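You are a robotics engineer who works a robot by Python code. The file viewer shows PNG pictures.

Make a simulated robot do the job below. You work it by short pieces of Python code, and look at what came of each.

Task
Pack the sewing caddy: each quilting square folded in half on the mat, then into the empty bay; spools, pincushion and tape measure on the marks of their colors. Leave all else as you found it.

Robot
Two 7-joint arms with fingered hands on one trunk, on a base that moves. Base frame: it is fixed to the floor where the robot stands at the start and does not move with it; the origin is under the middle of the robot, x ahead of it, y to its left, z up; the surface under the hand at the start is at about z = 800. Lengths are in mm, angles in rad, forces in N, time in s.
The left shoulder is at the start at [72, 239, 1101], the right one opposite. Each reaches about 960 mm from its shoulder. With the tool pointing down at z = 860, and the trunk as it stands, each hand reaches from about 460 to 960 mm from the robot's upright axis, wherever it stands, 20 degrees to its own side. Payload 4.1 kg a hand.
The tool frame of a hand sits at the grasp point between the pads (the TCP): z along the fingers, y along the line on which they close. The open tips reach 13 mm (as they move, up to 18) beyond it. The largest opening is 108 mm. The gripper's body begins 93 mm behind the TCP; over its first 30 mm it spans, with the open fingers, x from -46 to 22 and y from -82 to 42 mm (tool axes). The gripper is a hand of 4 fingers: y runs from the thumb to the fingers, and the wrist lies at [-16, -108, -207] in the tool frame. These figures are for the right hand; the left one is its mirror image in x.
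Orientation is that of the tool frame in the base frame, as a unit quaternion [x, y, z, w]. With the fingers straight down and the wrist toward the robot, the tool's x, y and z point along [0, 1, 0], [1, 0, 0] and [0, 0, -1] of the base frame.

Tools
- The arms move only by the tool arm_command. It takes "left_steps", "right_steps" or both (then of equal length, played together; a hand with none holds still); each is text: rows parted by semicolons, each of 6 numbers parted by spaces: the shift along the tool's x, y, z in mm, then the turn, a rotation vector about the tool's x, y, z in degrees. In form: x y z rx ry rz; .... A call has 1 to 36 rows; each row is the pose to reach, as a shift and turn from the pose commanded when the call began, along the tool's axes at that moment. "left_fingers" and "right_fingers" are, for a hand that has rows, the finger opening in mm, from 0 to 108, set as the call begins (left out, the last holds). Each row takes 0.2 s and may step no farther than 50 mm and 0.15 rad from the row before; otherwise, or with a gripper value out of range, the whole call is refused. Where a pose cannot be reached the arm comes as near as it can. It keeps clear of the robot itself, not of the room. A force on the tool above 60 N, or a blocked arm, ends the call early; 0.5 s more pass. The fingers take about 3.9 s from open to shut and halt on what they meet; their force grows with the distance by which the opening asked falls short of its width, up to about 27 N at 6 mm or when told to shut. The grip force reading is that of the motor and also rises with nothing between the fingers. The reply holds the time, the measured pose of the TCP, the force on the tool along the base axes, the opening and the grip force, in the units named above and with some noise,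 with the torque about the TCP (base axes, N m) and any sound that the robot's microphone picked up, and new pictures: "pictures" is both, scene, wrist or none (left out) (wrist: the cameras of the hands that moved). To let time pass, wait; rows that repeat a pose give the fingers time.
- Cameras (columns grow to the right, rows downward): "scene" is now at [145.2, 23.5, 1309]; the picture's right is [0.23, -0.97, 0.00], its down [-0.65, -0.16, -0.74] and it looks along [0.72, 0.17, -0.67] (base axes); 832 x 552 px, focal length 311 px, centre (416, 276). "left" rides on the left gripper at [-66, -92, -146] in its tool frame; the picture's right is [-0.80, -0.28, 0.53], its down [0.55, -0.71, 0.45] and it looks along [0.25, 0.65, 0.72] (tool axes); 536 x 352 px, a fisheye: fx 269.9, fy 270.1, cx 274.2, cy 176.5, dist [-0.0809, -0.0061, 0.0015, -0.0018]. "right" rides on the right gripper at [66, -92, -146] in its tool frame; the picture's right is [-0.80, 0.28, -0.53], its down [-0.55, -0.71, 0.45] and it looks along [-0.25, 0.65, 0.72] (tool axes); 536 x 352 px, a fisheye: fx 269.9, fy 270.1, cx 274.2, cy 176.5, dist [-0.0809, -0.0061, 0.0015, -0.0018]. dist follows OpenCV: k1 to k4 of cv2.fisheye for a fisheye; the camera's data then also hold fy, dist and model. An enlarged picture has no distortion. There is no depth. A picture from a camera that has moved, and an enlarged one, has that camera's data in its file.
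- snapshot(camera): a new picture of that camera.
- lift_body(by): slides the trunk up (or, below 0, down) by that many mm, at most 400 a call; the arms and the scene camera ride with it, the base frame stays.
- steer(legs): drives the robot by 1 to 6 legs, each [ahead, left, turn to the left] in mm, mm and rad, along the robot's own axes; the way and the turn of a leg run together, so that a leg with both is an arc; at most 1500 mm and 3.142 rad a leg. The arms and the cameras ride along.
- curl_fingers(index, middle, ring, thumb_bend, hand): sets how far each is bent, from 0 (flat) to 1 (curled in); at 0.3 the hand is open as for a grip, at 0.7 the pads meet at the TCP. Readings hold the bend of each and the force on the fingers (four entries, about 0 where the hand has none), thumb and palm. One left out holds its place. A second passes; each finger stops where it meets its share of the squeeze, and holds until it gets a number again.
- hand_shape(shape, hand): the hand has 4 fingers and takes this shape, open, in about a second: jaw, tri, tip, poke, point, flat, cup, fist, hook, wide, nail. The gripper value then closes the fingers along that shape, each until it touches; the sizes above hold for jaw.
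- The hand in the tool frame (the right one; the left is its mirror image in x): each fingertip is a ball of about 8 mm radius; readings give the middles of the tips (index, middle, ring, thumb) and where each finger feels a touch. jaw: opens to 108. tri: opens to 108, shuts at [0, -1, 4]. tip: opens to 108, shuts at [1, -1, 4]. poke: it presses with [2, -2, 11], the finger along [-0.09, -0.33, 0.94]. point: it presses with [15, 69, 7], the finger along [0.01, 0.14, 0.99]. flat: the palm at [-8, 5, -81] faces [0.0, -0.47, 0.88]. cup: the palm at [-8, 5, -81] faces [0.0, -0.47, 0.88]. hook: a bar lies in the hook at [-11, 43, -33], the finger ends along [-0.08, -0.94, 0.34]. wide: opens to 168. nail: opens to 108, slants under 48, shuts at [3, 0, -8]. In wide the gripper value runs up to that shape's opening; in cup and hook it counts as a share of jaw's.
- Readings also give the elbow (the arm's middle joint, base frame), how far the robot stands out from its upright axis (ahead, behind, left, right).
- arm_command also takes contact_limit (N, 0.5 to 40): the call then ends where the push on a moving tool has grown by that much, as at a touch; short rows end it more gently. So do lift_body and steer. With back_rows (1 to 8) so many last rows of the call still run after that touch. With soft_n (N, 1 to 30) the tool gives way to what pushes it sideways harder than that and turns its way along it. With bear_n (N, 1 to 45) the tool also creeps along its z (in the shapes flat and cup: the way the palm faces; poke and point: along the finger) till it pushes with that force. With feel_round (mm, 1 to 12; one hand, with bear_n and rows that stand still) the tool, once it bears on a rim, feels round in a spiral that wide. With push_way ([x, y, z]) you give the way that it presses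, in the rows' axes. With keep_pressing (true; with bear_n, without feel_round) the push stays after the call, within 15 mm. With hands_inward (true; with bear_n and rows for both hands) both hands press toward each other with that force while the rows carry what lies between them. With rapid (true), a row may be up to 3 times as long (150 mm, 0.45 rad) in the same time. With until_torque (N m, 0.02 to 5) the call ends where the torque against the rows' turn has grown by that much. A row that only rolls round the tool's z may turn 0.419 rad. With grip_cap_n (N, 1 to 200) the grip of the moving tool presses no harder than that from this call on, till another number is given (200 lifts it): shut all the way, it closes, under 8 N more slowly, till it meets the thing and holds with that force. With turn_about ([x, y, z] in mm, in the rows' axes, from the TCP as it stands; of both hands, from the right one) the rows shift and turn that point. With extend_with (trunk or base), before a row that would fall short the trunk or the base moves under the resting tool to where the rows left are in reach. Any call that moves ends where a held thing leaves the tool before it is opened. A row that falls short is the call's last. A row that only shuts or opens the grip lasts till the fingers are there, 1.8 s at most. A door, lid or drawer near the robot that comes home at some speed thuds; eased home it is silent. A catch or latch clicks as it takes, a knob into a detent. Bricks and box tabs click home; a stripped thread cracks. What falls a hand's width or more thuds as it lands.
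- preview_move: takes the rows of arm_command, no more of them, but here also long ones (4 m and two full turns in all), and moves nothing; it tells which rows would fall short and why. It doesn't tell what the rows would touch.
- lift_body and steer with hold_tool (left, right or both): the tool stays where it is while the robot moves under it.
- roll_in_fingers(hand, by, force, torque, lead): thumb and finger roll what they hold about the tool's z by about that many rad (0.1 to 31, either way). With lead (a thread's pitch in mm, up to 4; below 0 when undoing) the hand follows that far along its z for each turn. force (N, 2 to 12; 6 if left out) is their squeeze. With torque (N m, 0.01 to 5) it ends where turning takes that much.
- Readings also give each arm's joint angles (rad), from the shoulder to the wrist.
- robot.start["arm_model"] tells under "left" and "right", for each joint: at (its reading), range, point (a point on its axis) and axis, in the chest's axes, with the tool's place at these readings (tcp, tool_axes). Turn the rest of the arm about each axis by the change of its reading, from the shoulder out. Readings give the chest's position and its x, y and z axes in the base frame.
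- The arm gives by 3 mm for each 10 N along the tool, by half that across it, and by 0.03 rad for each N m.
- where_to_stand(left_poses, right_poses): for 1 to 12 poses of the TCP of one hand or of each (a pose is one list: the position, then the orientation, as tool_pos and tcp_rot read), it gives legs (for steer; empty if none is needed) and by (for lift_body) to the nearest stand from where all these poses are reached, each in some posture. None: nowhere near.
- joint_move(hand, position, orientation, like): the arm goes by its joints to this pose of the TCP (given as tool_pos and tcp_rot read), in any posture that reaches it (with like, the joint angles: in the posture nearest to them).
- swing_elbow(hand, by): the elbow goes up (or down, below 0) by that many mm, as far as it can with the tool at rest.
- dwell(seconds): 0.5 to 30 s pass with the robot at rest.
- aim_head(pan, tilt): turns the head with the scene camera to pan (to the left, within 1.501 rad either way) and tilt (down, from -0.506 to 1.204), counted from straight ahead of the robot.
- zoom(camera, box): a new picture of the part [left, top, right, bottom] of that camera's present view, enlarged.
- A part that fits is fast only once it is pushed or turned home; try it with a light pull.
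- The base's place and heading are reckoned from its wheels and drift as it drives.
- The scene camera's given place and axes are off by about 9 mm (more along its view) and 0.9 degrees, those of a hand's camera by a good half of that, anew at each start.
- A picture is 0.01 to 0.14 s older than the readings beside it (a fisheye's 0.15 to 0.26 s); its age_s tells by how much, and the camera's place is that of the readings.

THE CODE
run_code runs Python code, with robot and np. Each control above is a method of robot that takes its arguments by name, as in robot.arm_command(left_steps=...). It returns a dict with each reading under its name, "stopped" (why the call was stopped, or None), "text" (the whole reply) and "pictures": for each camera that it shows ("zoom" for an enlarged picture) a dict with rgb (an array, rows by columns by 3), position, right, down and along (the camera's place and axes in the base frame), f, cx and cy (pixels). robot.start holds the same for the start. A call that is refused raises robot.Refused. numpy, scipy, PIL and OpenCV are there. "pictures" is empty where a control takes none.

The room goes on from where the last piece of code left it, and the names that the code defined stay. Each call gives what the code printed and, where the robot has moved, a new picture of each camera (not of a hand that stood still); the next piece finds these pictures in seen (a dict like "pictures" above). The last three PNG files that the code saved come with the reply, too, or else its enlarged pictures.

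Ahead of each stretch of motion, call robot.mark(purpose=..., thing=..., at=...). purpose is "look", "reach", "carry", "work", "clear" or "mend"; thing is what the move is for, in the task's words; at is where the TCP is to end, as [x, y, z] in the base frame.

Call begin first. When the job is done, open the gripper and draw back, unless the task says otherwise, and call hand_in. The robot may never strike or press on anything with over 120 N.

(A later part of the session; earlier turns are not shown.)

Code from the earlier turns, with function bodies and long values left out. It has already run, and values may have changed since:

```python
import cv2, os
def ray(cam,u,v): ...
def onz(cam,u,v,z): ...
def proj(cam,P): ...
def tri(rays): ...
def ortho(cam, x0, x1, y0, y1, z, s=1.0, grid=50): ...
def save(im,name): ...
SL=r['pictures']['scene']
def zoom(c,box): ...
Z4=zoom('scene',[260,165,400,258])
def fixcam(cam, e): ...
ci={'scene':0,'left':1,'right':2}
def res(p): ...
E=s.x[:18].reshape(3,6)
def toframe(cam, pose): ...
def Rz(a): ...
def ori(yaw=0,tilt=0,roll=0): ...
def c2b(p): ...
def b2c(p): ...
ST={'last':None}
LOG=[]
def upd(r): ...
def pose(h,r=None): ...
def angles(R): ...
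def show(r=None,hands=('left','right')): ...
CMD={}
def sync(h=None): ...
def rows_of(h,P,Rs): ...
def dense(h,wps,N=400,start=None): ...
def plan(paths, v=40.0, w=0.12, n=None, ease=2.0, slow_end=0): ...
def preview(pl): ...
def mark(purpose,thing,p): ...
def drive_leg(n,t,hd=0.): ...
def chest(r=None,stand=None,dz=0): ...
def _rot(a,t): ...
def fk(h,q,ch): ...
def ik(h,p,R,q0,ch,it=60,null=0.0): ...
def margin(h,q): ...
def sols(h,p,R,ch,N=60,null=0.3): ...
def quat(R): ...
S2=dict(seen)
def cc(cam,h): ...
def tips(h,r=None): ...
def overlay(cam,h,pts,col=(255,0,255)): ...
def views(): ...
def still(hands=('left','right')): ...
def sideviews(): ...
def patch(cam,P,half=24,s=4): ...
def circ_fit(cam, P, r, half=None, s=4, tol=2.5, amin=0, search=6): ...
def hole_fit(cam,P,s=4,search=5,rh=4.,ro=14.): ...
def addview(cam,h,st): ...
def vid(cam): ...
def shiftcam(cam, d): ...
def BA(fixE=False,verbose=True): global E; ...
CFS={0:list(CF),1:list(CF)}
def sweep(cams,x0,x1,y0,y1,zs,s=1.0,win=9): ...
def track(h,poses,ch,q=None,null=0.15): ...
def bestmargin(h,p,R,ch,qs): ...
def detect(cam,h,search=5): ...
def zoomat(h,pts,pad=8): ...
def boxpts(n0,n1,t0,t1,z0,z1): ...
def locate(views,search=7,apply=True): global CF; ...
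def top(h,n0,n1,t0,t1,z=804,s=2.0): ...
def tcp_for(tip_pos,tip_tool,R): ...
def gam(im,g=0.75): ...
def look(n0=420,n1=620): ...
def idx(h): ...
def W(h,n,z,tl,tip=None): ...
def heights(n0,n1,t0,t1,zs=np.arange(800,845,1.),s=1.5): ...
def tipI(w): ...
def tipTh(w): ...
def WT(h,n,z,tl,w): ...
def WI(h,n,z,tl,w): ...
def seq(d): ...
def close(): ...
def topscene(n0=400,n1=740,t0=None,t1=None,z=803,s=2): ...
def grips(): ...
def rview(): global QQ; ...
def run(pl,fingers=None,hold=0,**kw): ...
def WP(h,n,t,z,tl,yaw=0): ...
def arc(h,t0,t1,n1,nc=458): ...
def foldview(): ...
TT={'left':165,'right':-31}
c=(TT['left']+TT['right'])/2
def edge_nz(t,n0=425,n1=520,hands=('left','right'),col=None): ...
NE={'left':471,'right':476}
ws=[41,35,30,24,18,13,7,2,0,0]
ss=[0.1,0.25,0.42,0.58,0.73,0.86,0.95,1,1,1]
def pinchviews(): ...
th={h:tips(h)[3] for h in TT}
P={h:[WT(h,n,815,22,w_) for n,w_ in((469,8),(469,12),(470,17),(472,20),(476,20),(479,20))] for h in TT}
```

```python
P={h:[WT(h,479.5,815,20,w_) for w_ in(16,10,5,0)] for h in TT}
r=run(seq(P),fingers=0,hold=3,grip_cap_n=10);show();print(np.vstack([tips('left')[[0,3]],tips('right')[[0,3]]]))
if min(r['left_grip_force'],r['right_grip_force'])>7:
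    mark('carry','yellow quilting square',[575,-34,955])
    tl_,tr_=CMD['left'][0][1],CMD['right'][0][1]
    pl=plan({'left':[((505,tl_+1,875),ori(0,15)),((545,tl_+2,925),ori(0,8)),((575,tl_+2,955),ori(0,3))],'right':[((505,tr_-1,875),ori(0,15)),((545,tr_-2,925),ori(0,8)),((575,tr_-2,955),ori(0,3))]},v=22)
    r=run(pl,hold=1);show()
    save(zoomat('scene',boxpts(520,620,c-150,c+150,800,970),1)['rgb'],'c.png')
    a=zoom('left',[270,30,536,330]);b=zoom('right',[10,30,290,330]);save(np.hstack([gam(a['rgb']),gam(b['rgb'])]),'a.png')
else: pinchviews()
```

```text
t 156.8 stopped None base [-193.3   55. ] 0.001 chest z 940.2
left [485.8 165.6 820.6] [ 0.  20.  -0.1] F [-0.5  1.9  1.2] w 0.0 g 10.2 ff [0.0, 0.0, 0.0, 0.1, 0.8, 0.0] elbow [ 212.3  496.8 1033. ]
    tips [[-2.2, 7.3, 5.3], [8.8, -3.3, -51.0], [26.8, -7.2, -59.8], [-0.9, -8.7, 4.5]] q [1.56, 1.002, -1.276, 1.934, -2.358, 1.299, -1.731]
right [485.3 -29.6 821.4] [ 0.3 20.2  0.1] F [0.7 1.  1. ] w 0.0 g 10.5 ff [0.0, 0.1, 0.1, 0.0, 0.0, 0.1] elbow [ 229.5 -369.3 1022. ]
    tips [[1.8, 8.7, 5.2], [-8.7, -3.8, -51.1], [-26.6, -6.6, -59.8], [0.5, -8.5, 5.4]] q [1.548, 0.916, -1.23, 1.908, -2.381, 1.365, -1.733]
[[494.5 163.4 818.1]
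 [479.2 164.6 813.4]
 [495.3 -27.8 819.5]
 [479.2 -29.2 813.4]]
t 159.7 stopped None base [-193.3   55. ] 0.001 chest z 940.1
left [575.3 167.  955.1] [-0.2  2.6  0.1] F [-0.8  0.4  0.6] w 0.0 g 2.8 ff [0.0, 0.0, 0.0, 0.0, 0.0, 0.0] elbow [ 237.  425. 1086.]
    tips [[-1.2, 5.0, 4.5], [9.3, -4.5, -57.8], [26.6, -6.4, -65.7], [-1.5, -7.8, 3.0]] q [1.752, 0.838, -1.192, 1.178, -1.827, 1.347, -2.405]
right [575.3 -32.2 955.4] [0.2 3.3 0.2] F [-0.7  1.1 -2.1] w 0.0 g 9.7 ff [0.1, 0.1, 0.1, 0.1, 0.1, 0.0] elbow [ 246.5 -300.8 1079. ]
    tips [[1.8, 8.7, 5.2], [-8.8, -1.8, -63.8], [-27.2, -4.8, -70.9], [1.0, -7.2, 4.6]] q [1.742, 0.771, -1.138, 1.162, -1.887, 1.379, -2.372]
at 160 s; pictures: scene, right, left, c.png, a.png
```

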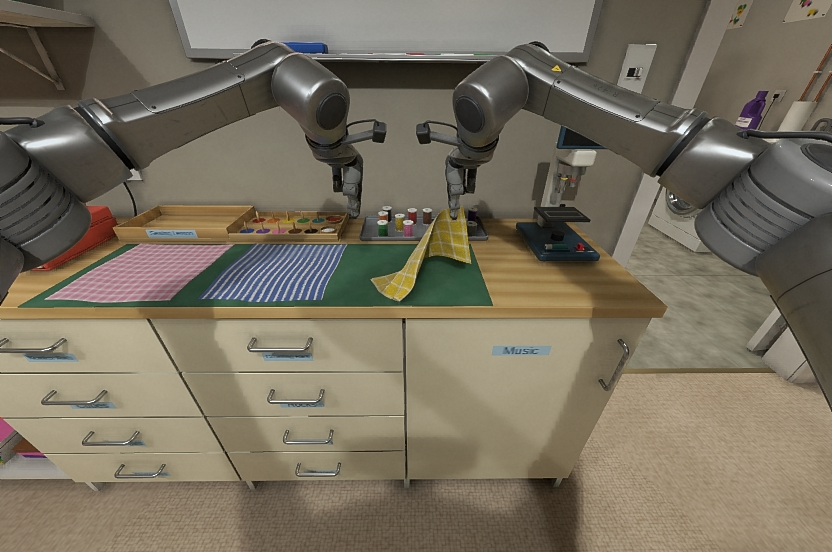

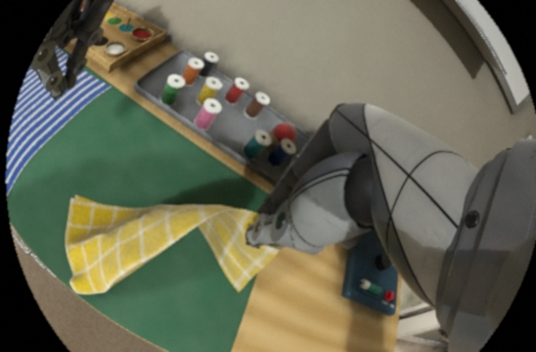

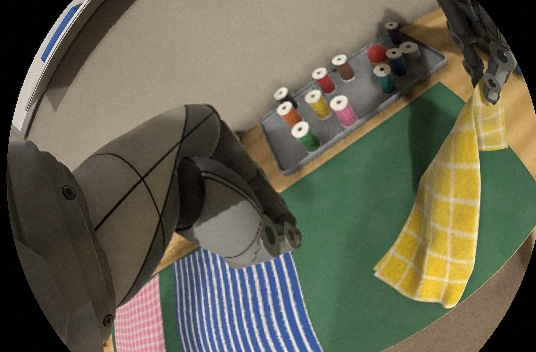

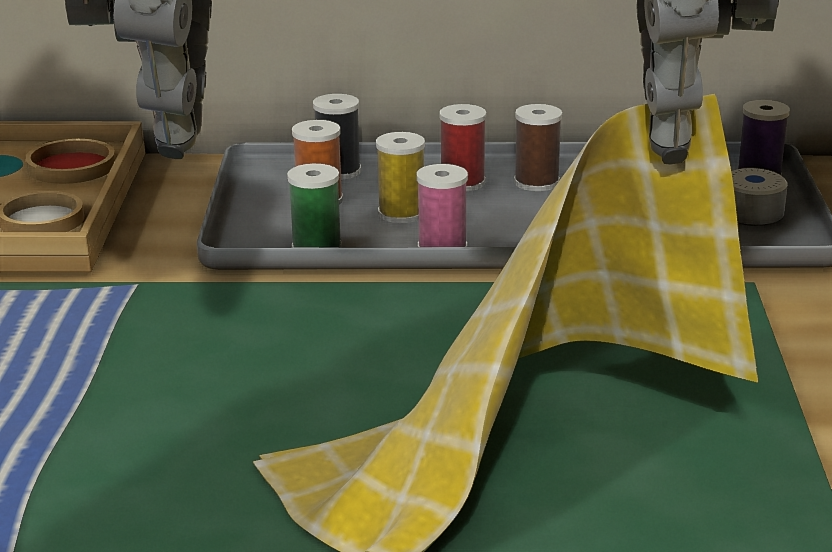

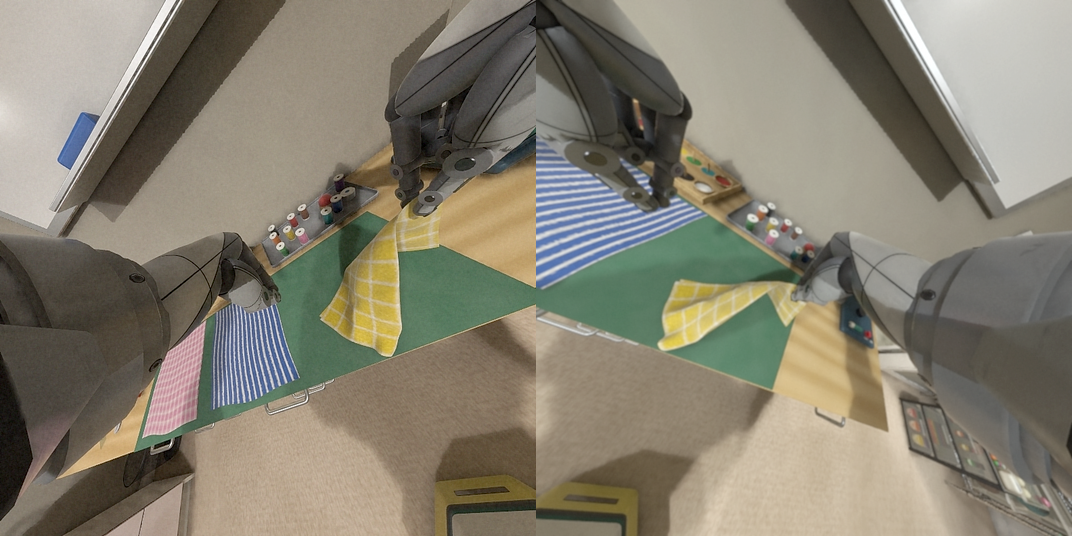

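```python
cs_=[cc(zoomat(k,boxpts(445,620,-70,160,800,860),2),k) for k in('scene',)]+[cc(robot.snapshot(camera=k)['pictures'][k],k) for k in('left','right')]
save(np.hstack([ortho(c_,430,680,-110,180,804,1.8) for c_ in cs_]),'a.png')
a=zoomat('left',boxpts(455,590,30,150,800,830),2);b=zoomat('right',boxpts(455,590,30,150,800,830),2);save(np.hstack([a['rgb'],b['rgb']]),'b.png')
```

```text
at 160 s; pictures: a.png, b.png
```

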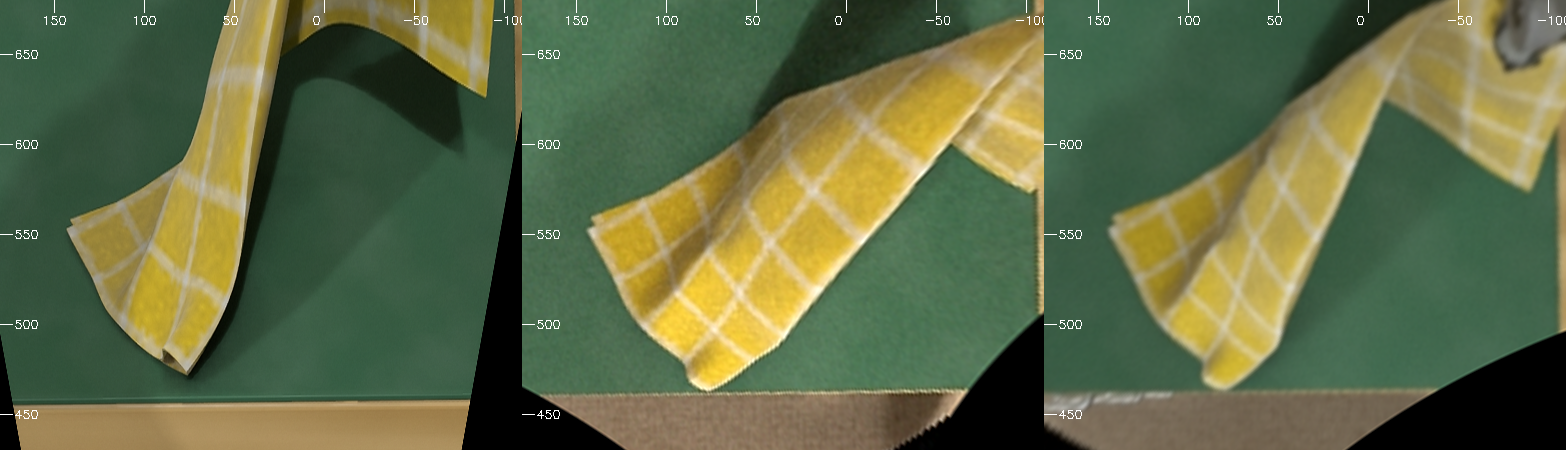

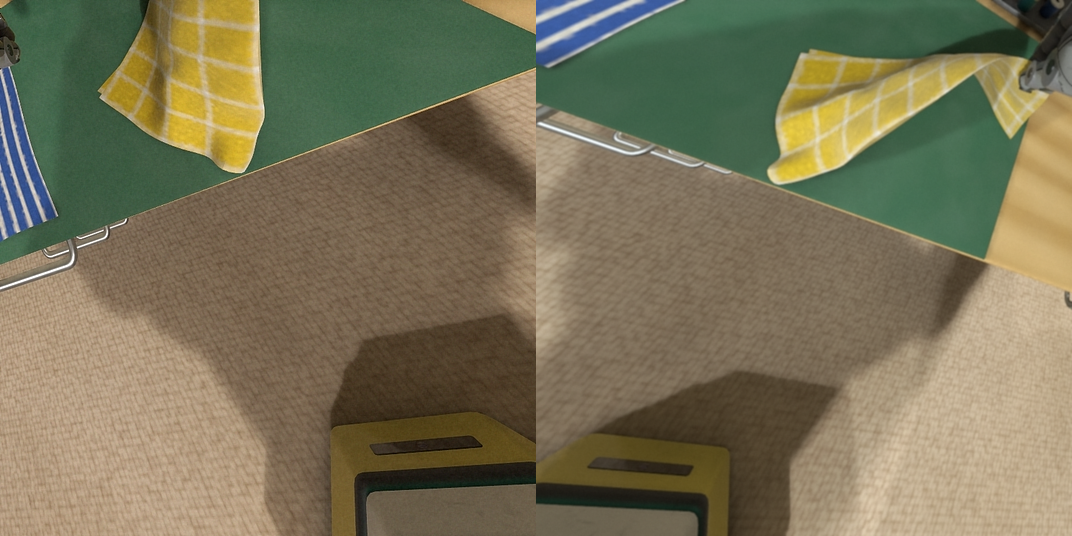

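```python
mark('mend','yellow quilting square',[450,-165,826])
pl=plan({'right':[((555,-65,930),ori(0,8)),((515,-110,885),ori(0,15)),((472,-145,845),ori(0,21)),((448,-168,824),ori(0,24))],
         'left':[((555,150,945),ori(0,6)),((520,120,925),ori(0,12)),((480,85,895),ori(0,18)),((450,60,870),ori(0,22))]},v=20)
print(preview(pl)[:80])
r=run(pl,fingers={'left':50},hold=1);show()
TT={'left':35,'right':-168};c=-66
cs_=[cc(zoomat('scene',boxpts(420,620,-210,110,800,860),2),'scene')]+[cc(robot.snapshot(camera=k)['pictures'][k],k) for k in('left','right')]
save(np.hstack([ortho(c_,400,640,-210,110,804,1.6) for c_ in cs_]),'a.png')
save(cs_[0]['rgb'],'b.png')
```

```text
every row is in reach
left fingertips at the last pose, as now bent (base frame)
t 164.3 stopped None base [-193.3   55. ] 0.001 chest z 940.1
left [449.3  60.1 870.2] [ 0.2 21.8 -0.1] F [-1.   0.6 -1. ] w 49.8 g 0.2 ff [0.1, 0.0, 0.0, 0.0, 0.0, 0.0] elbow [ 246.8  406.2 1078. ]
    tips [[0.1, 32.9, 4.7], [8.5, -3.7, -50.6], [27.1, -8.0, -60.1], [3.2, -33.5, 3.4]] q [1.751, 0.78, -1.293, 1.913, -2.299, 1.496, -1.588]
right [ 448.  -168.3  823.5] [ 0.2 24.   0.4] F [ 0.3  0.3 -0.8] w 0.0 g 9.5 ff [0.0, 0.0, 0.1, 0.0, 0.1, 0.0] elbow [ 125.  -486.4 1022.9]
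    tips [[1.8, 8.7, 5.2], [-8.8, -1.8, -63.8], [-27.2, -4.8, -70.9], [1.0, -7.2, 4.6]] q [1.393, 1.314, -1.162, 2.147, -2.407, 1.183, -1.784]
at 165 s; pictures: scene, right, left, a.png, b.png
```

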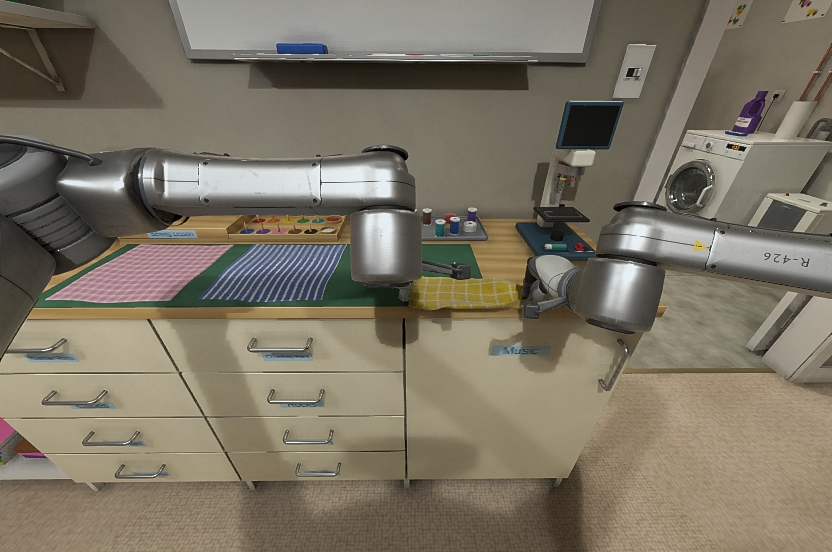

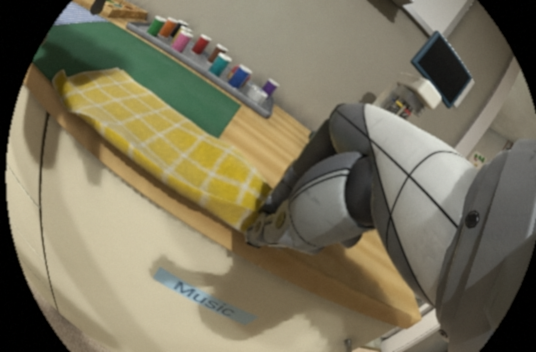

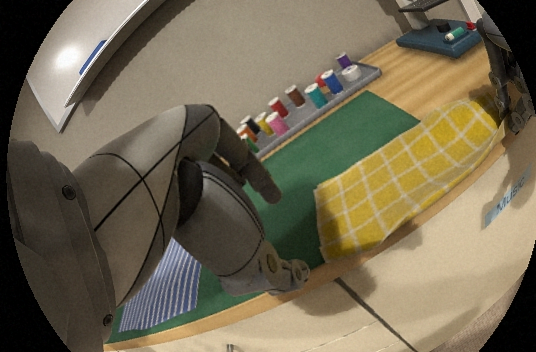

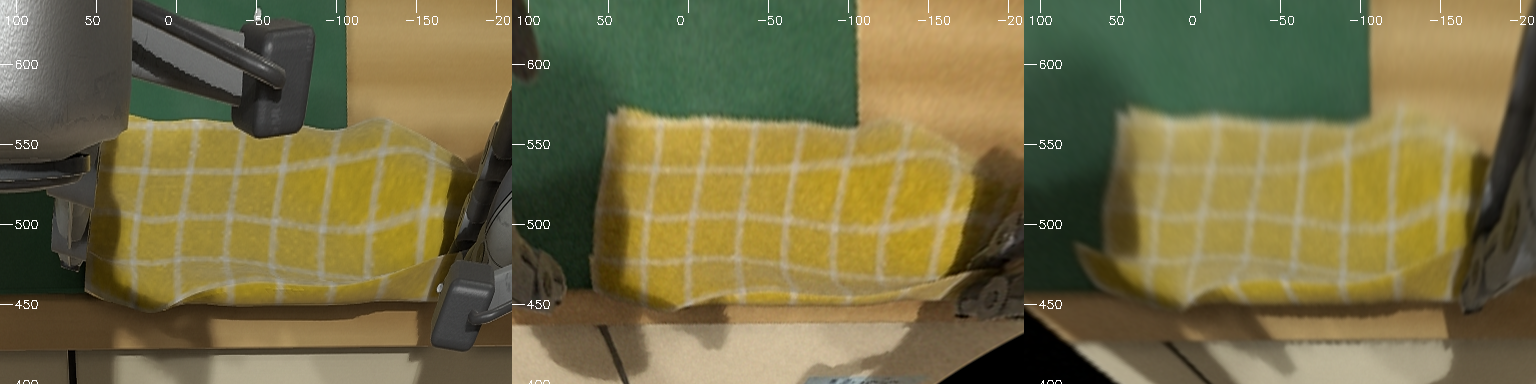

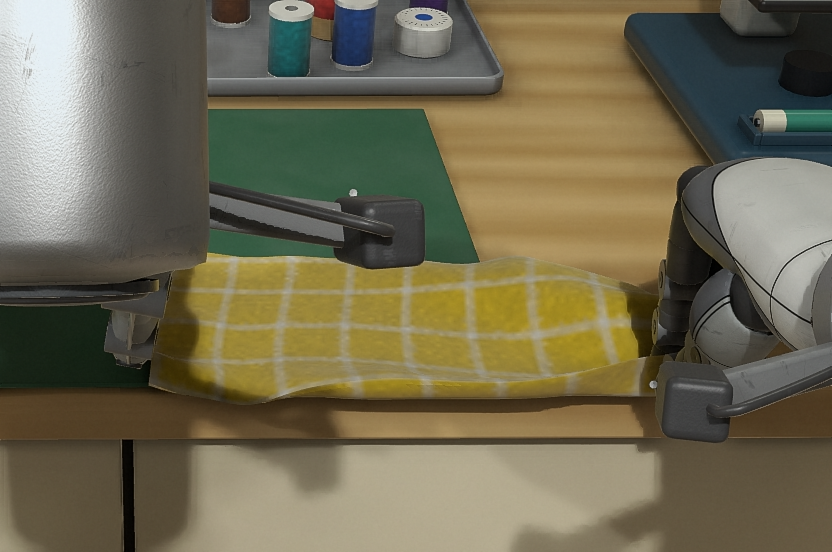

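```python
TT={'left':24,'right':-168}
mark('mend','yellow quilting square',WT('left',451,808,30,50)[0])
a=WT('left',428,815,27,50);a[0][1]=34
pl=plan({'left':[a,WT('left',431,788,30,50),WT('left',440,783.5,30,50),WT('left',449,785,30,50),WT('left',450.5,796,30,50),WT('left',451,806,30,50)]},v=13)
print(preview(pl)[:60],len(pl['left'][0]))
r=run(pl,hold=1);show(hands=['left']);print(tips('left')[[0,3]])
def lview(t=None):
    t=TT['left'] if t is None else t
    bx=boxpts(430,505,t-35,t+35,790,840)
    c_=zoomat('right',bx,1);d=zoomat('left',bx,1);save(np.hstack([gam(c_['rgb'],.65),gam(d['rgb'],.65)]),'b.png')
lview()
```

```text
every row is in reach
left fingertips at the last pose, as n 11
t 167.9 stopped None base [-193.3   55. ] 0.001 chest z 940.1
left [477.8  24.9 824.6] [ 0.  29.9  0.2] F [-0.6  0.2 -0.6] w 49.8 g 0.1 ff [0.0, 0.0, 0.0, 0.0, 0.0, 0.0] elbow [ 267.1  361.7 1047. ]
    tips [[0.1, 32.9, 4.7], [8.5, -3.7, -50.6], [27.1, -8.0, -60.1], [3.2, -33.5, 3.4]] q [1.707, 0.642, -1.389, 1.873, -2.552, 1.515, -1.463]
[[508.7  25.  836.9]
 [450.4  28.1 805. ]]
at 168 s; pictures: scene, left, b.png
```

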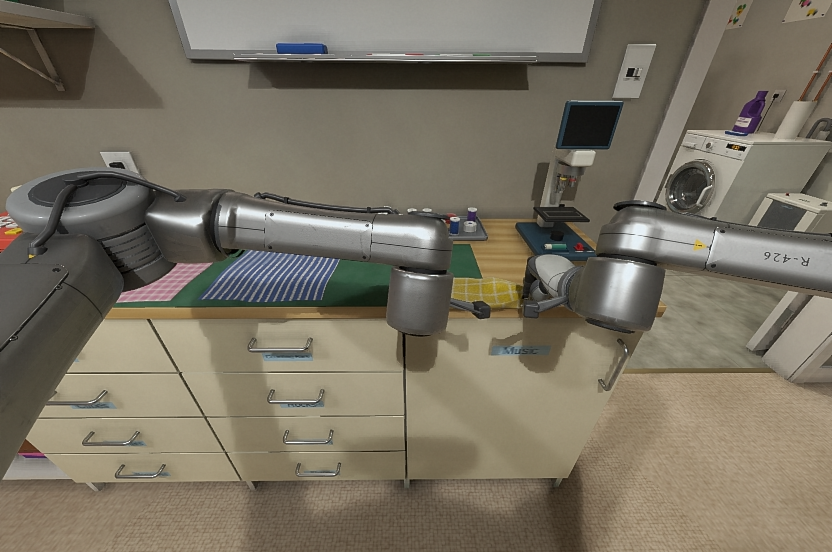

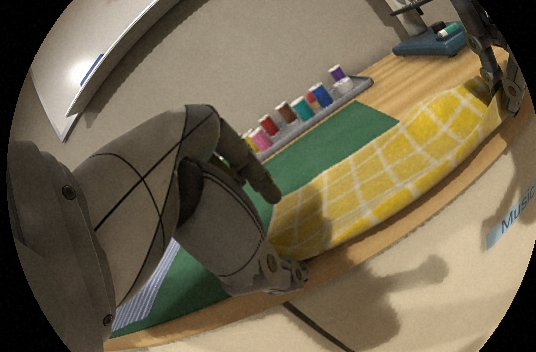

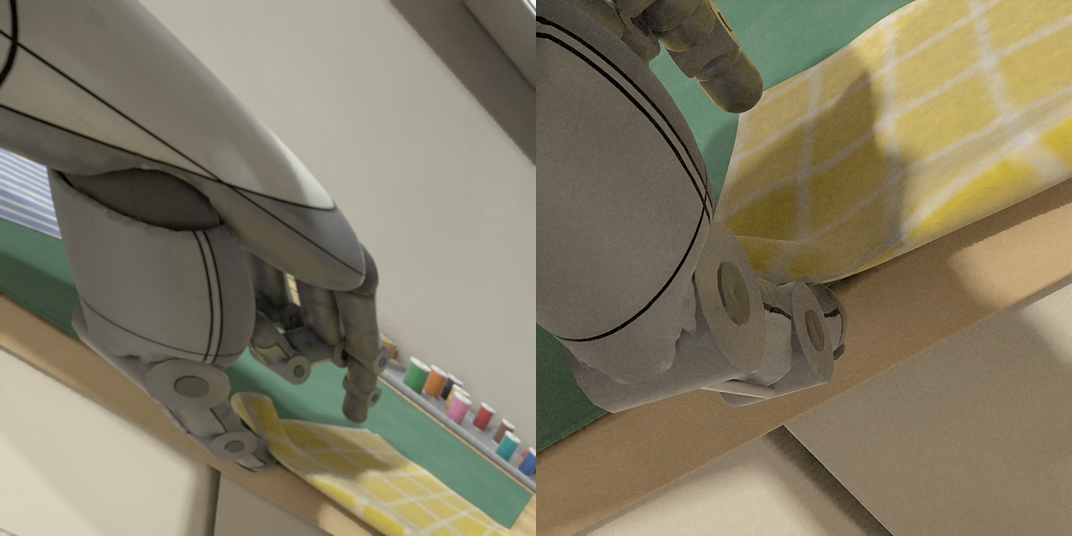

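```python
mark('mend','yellow quilting square',WT('left',470,816.5,28,20)[0])
w=[WT('left',n,z,30,w_) for n,z,w_ in((451,810,45),(451.5,814,39),(454,816.5,34),(459,816.5,28),(464,816.5,23),(468,816.5,20),(470,816.5,20))]
r=run(seq({'left':w}),fingers=20,hold=1);show(hands=['left']);print(tips('left')[[0,3]])
lview()
```

```text
t 170.0 stopped None base [-193.3   55. ] 0.001 chest z 940.1
left [483.7  24.8 827.8] [ 0.  29.9  0.2] F [-1.9  0.5  0.1] w 19.9 g 0.0 ff [0.0, 0.1, 0.1, 0.0, 0.0, 0.0] elbow [ 267.1  361.8 1048. ]
    tips [[-1.3, 16.9, 4.2], [9.8, -3.9, -50.7], [27.1, -8.0, -60.1], [-0.4, -17.8, 2.9]] q [1.71, 0.644, -1.389, 1.855, -2.546, 1.499, -1.475]
[[500.4  23.5 832.6]
 [469.7  24.4 816.4]]
at 170 s; pictures: scene, left, b.png
```

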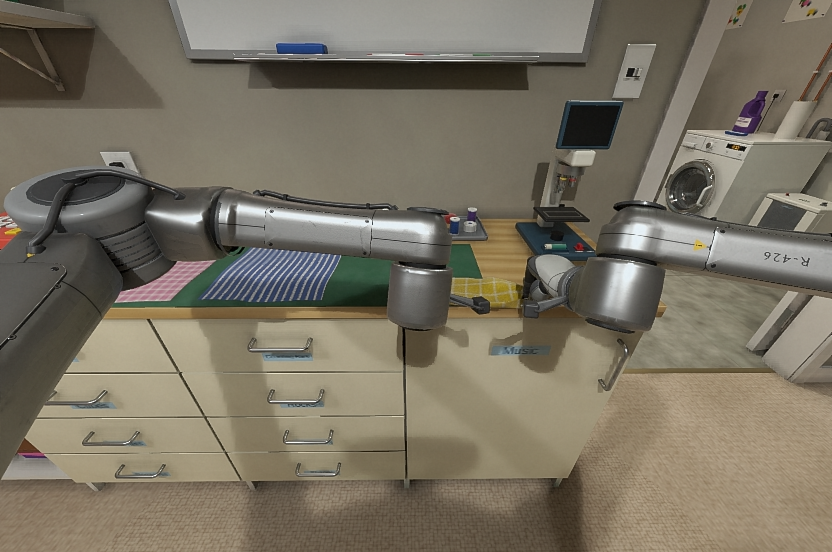

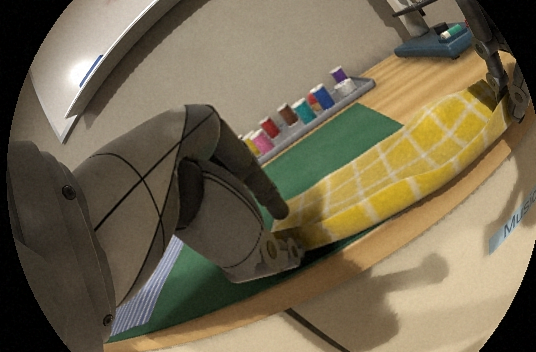

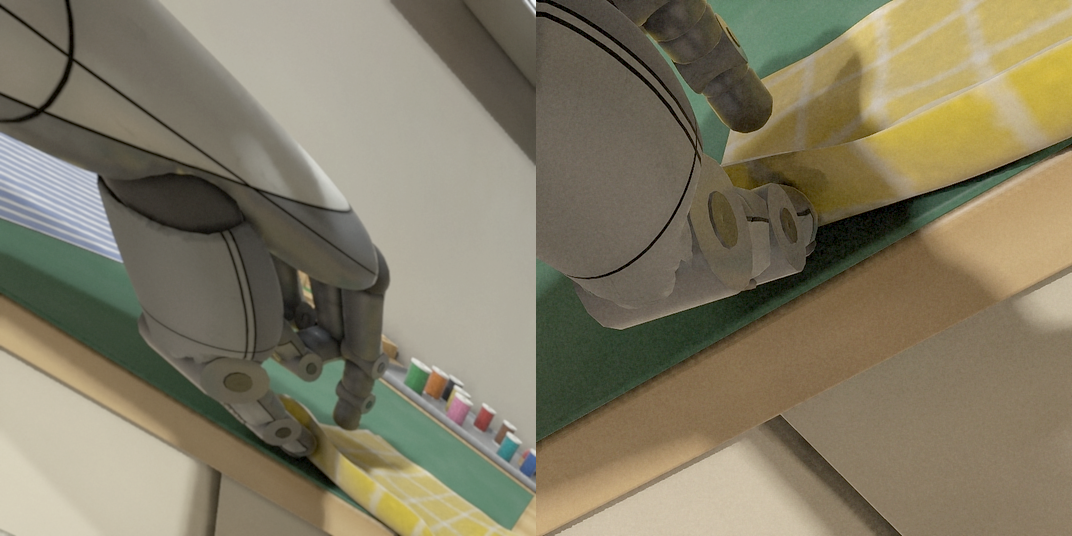

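```python
w=[WT('left',n,z,tl,w_) for n,z,tl,w_ in((471,816,25,16),(472,815.5,20,10),(472,815.5,18,5),(472,815.5,18,0))]
r=run(seq({'left':w}),fingers=0,hold=3,grip_cap_n=10);show();print(tips('left')[[0,3]])
mark('carry','yellow quilting square',CMD['left'][0]+[0,0,25])
p=CMD['left'][0];q=CMD['right'][0]
pl=plan({'left':[(np.array([480,22,850.]),ori(0,18))],'right':[(np.array([478,-165,850.]),ori(0,18))]},v=12)
r=run(pl,hold=1);show()
pinchviews();save(zoomat('scene',boxpts(440,620,c-150,c+150,800,870),1)['rgb'],'c.png')
```

```text
t 171.9 stopped None base [-193.3   55. ] 0.001 chest z 940.2
left [478.7  24.8 821.1] [ 0.1 17.9  0.4] F [-0.4 -0.4  2.9] w 0.0 g 9.9 ff [0.0, 0.0, 0.0, 0.0, 0.0, 0.0] elbow [ 265.4  365.7 1049. ]
    tips [[-0.4, 6.3, 5.6], [8.3, -4.2, -55.0], [27.4, -7.8, -63.1], [-0.5, -9.7, 4.2]] q [1.707, 0.653, -1.342, 1.733, -2.313, 1.428, -1.62]
right [ 448.2 -168.3  824.2] [ 0.2 24.   0.4] F [ 0.6  0.6 -0.8] w 0.0 g 9.6 ff [0.1, 0.0, 0.0, 0.0, 0.1, 0.0] elbow [ 125.  -486.4 1022.9]
    tips [[0.7, 8.5, 6.2], [-8.8, -1.8, -63.8], [-27.2, -4.8, -70.9], [0.7, -5.9, 4.8]] q [1.395, 1.312, -1.162, 2.145, -2.405, 1.185, -1.785]
[[486.4  24.4 817.7]
 [470.8  24.3 814.1]]
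t 173.8 stopped None base [-193.3   55. ] 0.001 chest z 940.1
left [479.9  23.2 849.6] [ 0.1 17.9  0.4] F [-0.9  0.1 -0.4] w 0.0 g 10.3 ff [0.0, 0.0, 0.0, 0.1, 0.1, 0.1] elbow [ 261.9  364.9 1065. ]
    tips [[-2.3, 6.1, 4.7], [9.9, -3.0, -62.7], [26.5, -3.7, -70.3], [-0.5, -9.7, 4.2]] q [1.745, 0.665, -1.319, 1.712, -2.264, 1.435, -1.658]
right [ 478.3 -165.4  850. ] [ 0.1 18.2  0.5] F [-0.9  1.3 -1.8] w 0.0 g 9.5 ff [0.0, 0.0, 0.0, 0.1, 0.0, 0.1] elbow [ 140.6 -471.  1035. ]
    tips [[0.7, 8.5, 6.2], [-8.8, -1.8, -63.8], [-27.2, -4.8, -70.9], [1.5, -5.8, 4.0]] q [1.466, 1.267, -1.162, 1.951, -2.201, 1.155, -1.967]
at 174 s; pictures: scene, right, left, a.png, b.png, c.png
```

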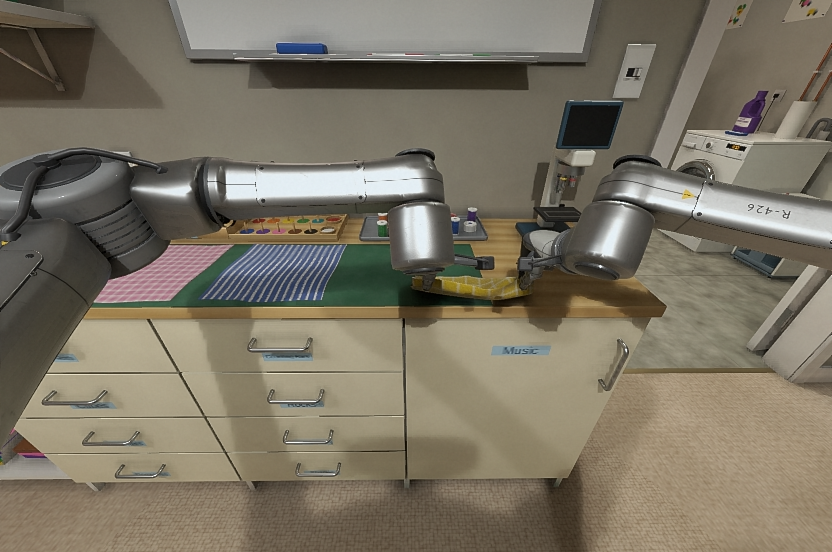

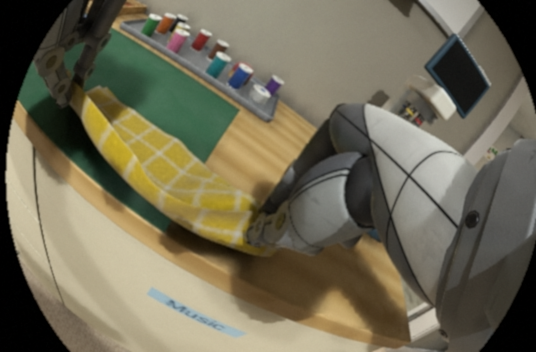

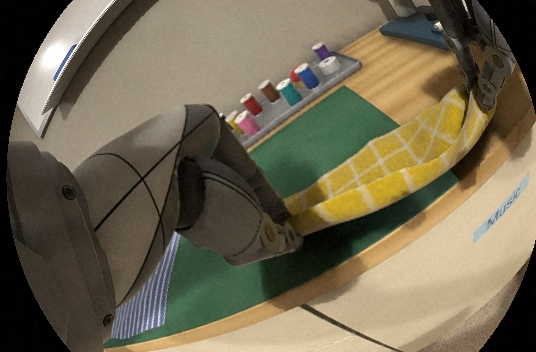

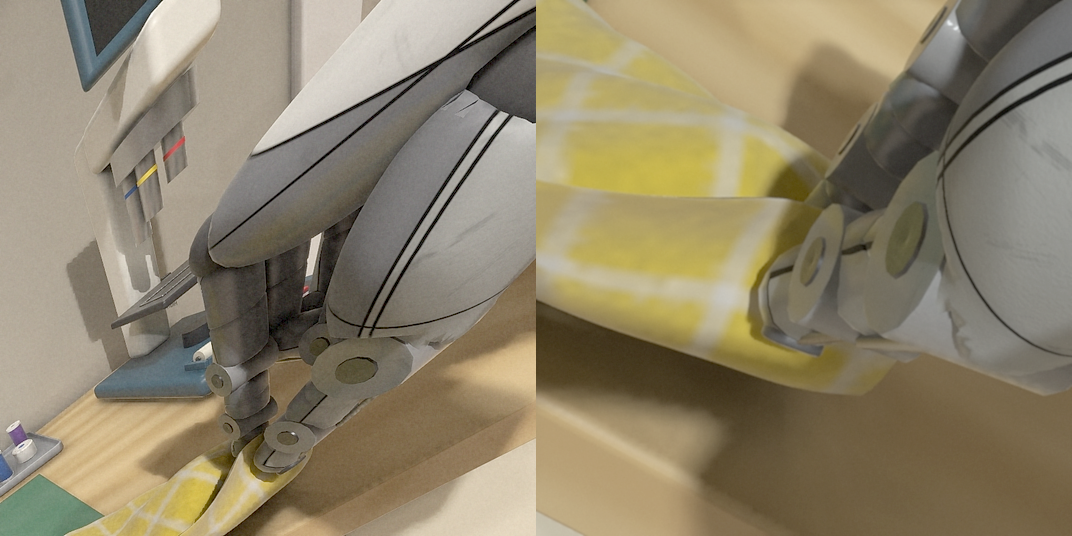

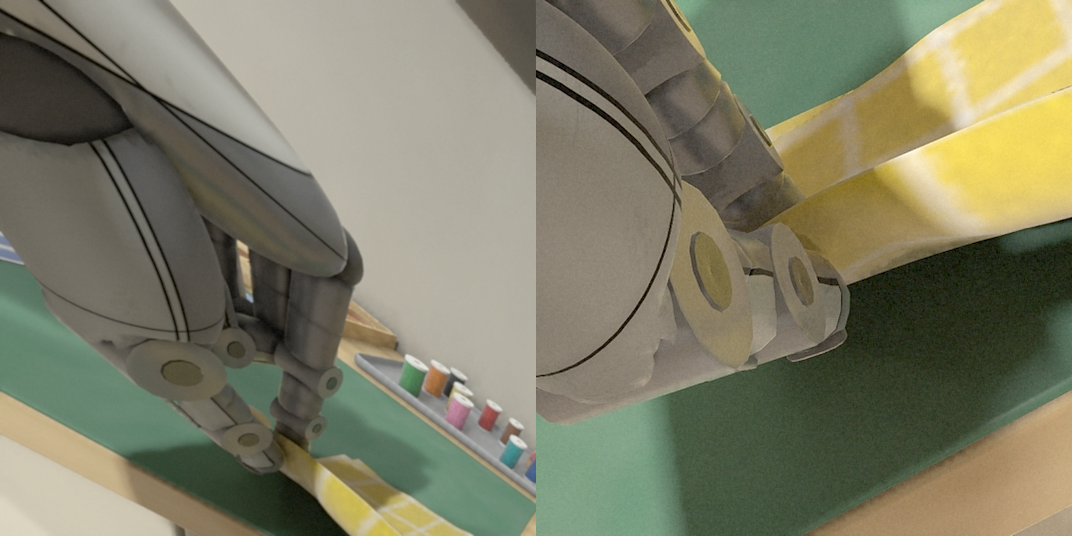

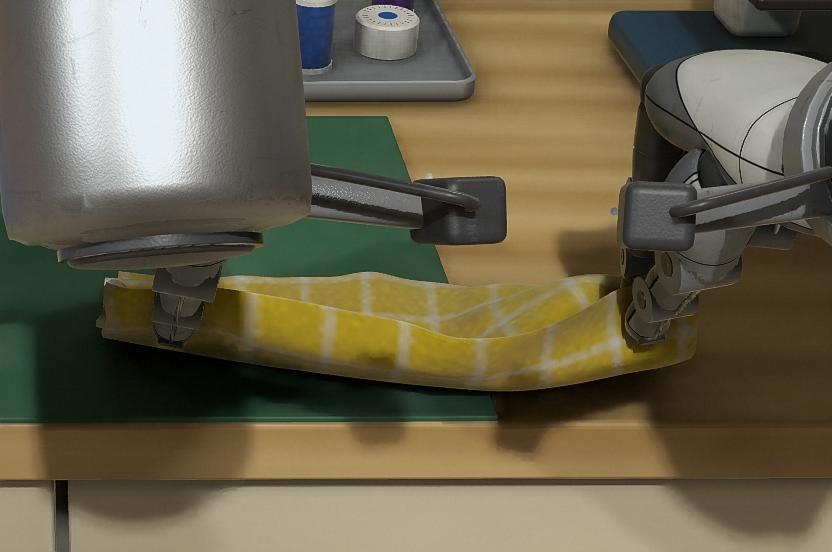

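```python
mark('carry','yellow quilting square',[570,-39,950])
pl=plan({'left':[((510,28,890),ori(0,13)),((545,55,932),ori(0,7)),((565,105,950),ori(0,4)),((570,149,950),ori(0,3))],'right':[((510,-160,890),ori(0,13)),((545,-133,932),ori(0,7)),((565,-83,950),ori(0,4)),((570,-39,950),ori(0,3))]},v=18)
r=run(pl,hold=1);show()
TT={'left':149,'right':-39};c=55
def hangview():
    p=(pose('left')[0]+pose('right')[0])/2
    save(zoomat('scene',boxpts(p[0]-40,p[0]+40,p[1]-160,p[1]+160,800,p[2]+25),1)['rgb'],'c.png')
    a=zoom('left',[270,30,536,330]);b=zoom('right',[10,30,290,330]);save(np.hstack([gam(a['rgb']),gam(b['rgb'])]),'a.png')
hangview()
```

```text
t 178.1 stopped None base [-193.3   55. ] 0.001 chest z 940.1
left [569.7 148.7 949.8] [-0.2  2.6  0. ] F [-0.5 -1.4 -0.1] w 0.0 g 10.0 ff [0.1, 0.0, 0.1, 0.0, 0.0, 0.0] elbow [ 240.   416.3 1085. ]
    tips [[-2.3, 6.1, 4.7], [9.9, -3.0, -62.7], [26.5, -3.7, -70.3], [-1.2, -9.8, 4.1]] q [1.754, 0.813, -1.192, 1.197, -1.843, 1.356, -2.361]
right [570.3 -38.7 950.6] [0.2 3.2 0.2] F [-1.1 -2.  -0.6] w 0.0 g 10.0 ff [0.0, 0.0, 0.0, 0.0, 0.1, 0.1] elbow [ 242.3 -308.8 1082. ]
    tips [[1.2, 8.6, 6.8], [-8.8, -1.8, -63.8], [-27.2, -4.8, -70.9], [1.5, -5.8, 4.0]] q [1.747, 0.799, -1.171, 1.197, -1.864, 1.361, -2.354]
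at 178 s; pictures: scene, right, left, c.png, a.png
```

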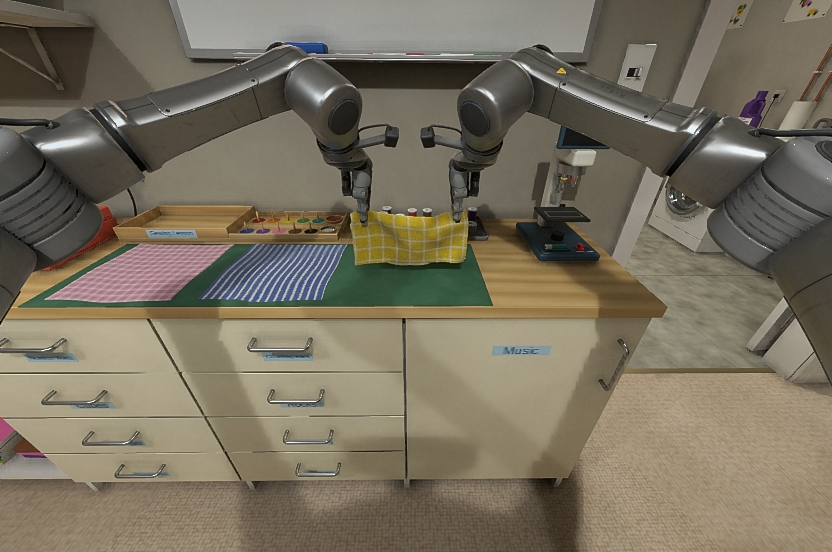

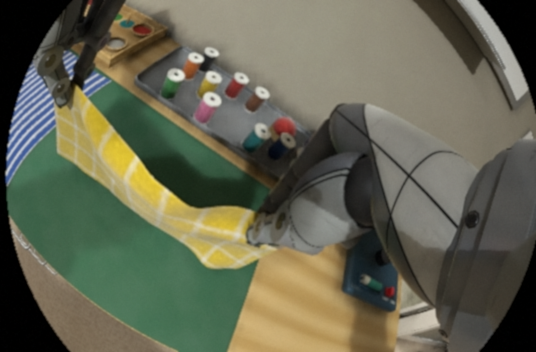

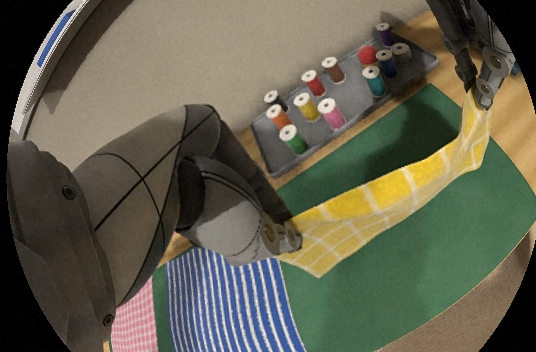

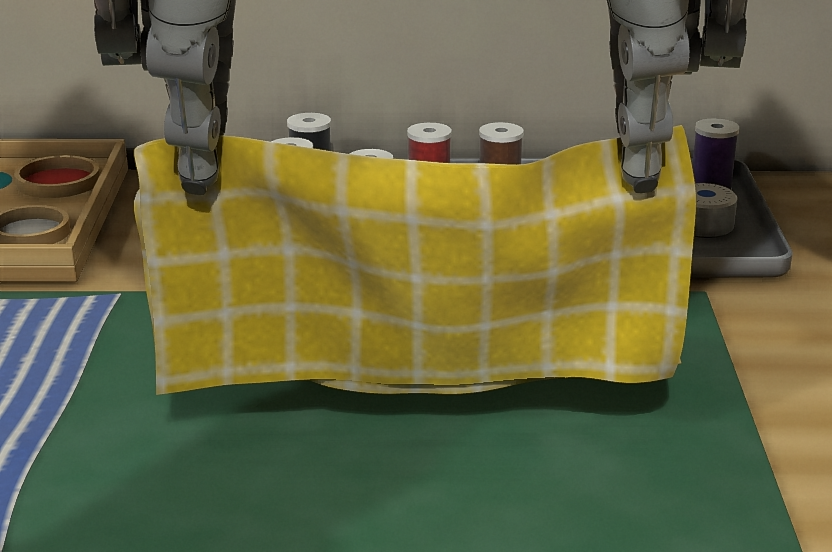

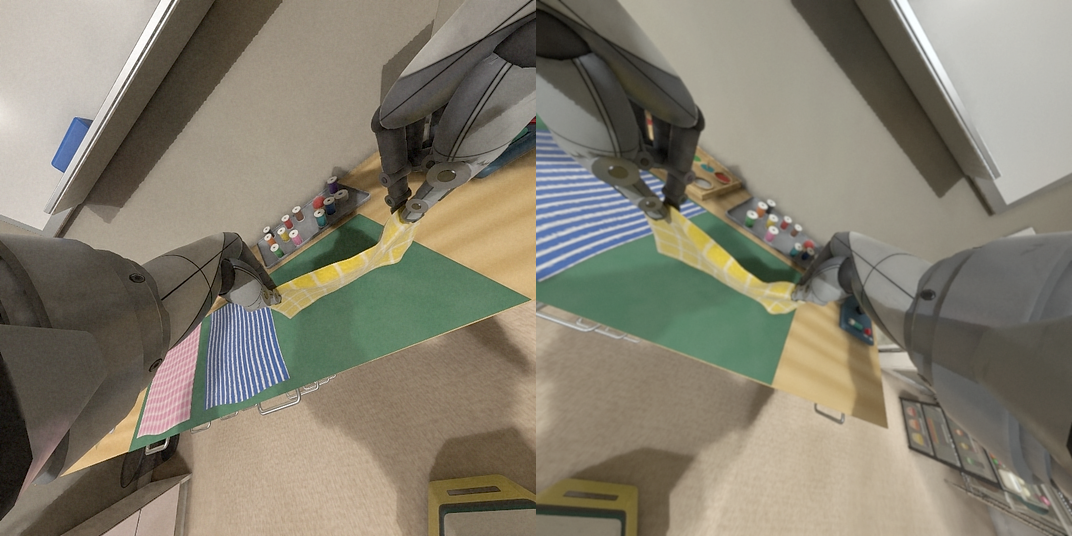

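```python
def camc(cam,h,cf): return toframe(fixcam(cam,E[ci[h]]),cf)
c4=camc(Z4,'scene',CFS[0]);cl=camc(SL,'scene',CFS[0])
for z in(838,841,844): print(z,[onz(c4,*p,z) for p in[(80,195),(298,74),(721,181),(533,331)]])
print('floor',[onz(c4,*p,811.7) for p in[(306,125)]],'base',onz(c4,100,262,800))
save(cv2.resize(LOG[30][2]['pictures'].get('scene',S2['scene'])['rgb'][150:330,0:200],None,fx=4,fy=4,interpolation=cv2.INTER_CUBIC),'a.png')
cs2=camc(S2['scene'],'scene',CFS[1])
print([onz(cs2,*p,800) for p in[(20,292),(82,240)]])
for uv in((68,205),(0,190),(35,200)):
    p,d=ray(cs2,*uv);print(uv,[p+d*(n-p[0])/d[0] for n in(700,800,900)])
for stand in(-40,0):
    ch=chest(stand=(stand,700));row=[]
    for p,tl in(((760,606,955),3),((760,606,915),3),((866,606,826),5),((880,606,826),10)):
        b=bestmargin('right',p,ori(0,tl),ch,[ST['last']['right_joint angles']]);row.append(None if b is None else (b[1].round(2).tolist(),b[2].round().tolist()))
    print(stand,*row,sep='\n   ')
```

```text
838 [array([748.5, 848.5, 838. ]), array([921.5, 849.8, 838. ]), array([924.8, 552.3, 838. ]), array([750.3, 550.2, 838. ])]
841 [array([744.7, 843.3, 841. ]), array([916.6, 844.6, 841. ]), array([919.9, 549. , 841. ]), array([746.5, 546.9, 841. ])]
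844 [array([740.9, 838.2, 844. ]), array([911.7, 839.4, 844. ]), array([915. , 545.7, 844. ]), array([742.7, 543.6, 844. ])]
floor [array([910.7, 841.4, 811.7])] base [745.  845.2 800. ]
[array([592.9, 885.2, 800. ]), array([765.5, 881.4, 800. ])]
(68, 205) [array([700. , 750.2, 946.5]), array([800. , 879.6, 879.9]), array([ 900. , 1008.9,  813.2])]
(0, 190) [array([700. , 855.3, 979.8]), array([ 800. , 1004.1,  919.3]), array([ 900. , 1152.8,  858.8])]
(35, 200) [array([700. , 806.8, 957.7]), array([800. , 946.6, 893.2]), array([ 900. , 1086.4,  828.6])]
-40
   ([1.87, 0.73, -1.46, 0.96, -1.64, 1.19, -2.47], [393.0, 373.0, 1112.0])
   ([1.82, 0.74, -1.48, 1.02, -1.67, 1.14, -2.41], [397.0, 365.0, 1096.0])
   ([1.66, 0.41, -1.39, 0.37, -1.66, 0.95, -2.79], [432.0, 466.0, 1008.0])
   ([1.66, 0.43, -1.43, 0.42, -1.69, 0.85, -2.72], [432.0, 459.0, 1006.0])
0
   ([1.89, 0.82, -1.47, 1.16, -1.66, 1.21, -2.34], [419.0, 345.0, 1125.0])
   ([1.85, 0.82, -1.49, 1.22, -1.7, 1.16, -2.28], [423.0, 339.0, 1109.0])
   ([1.69, 0.58, -1.5, 0.75, -1.7, 0.96, -2.52], [464.0, 406.0, 1033.0])
   ([1.7, 0.59, -1.54, 0.78, -1.76, 0.87, -2.45], [463.0, 404.0, 1035.0])
at 178 s; pictures: a.png
```

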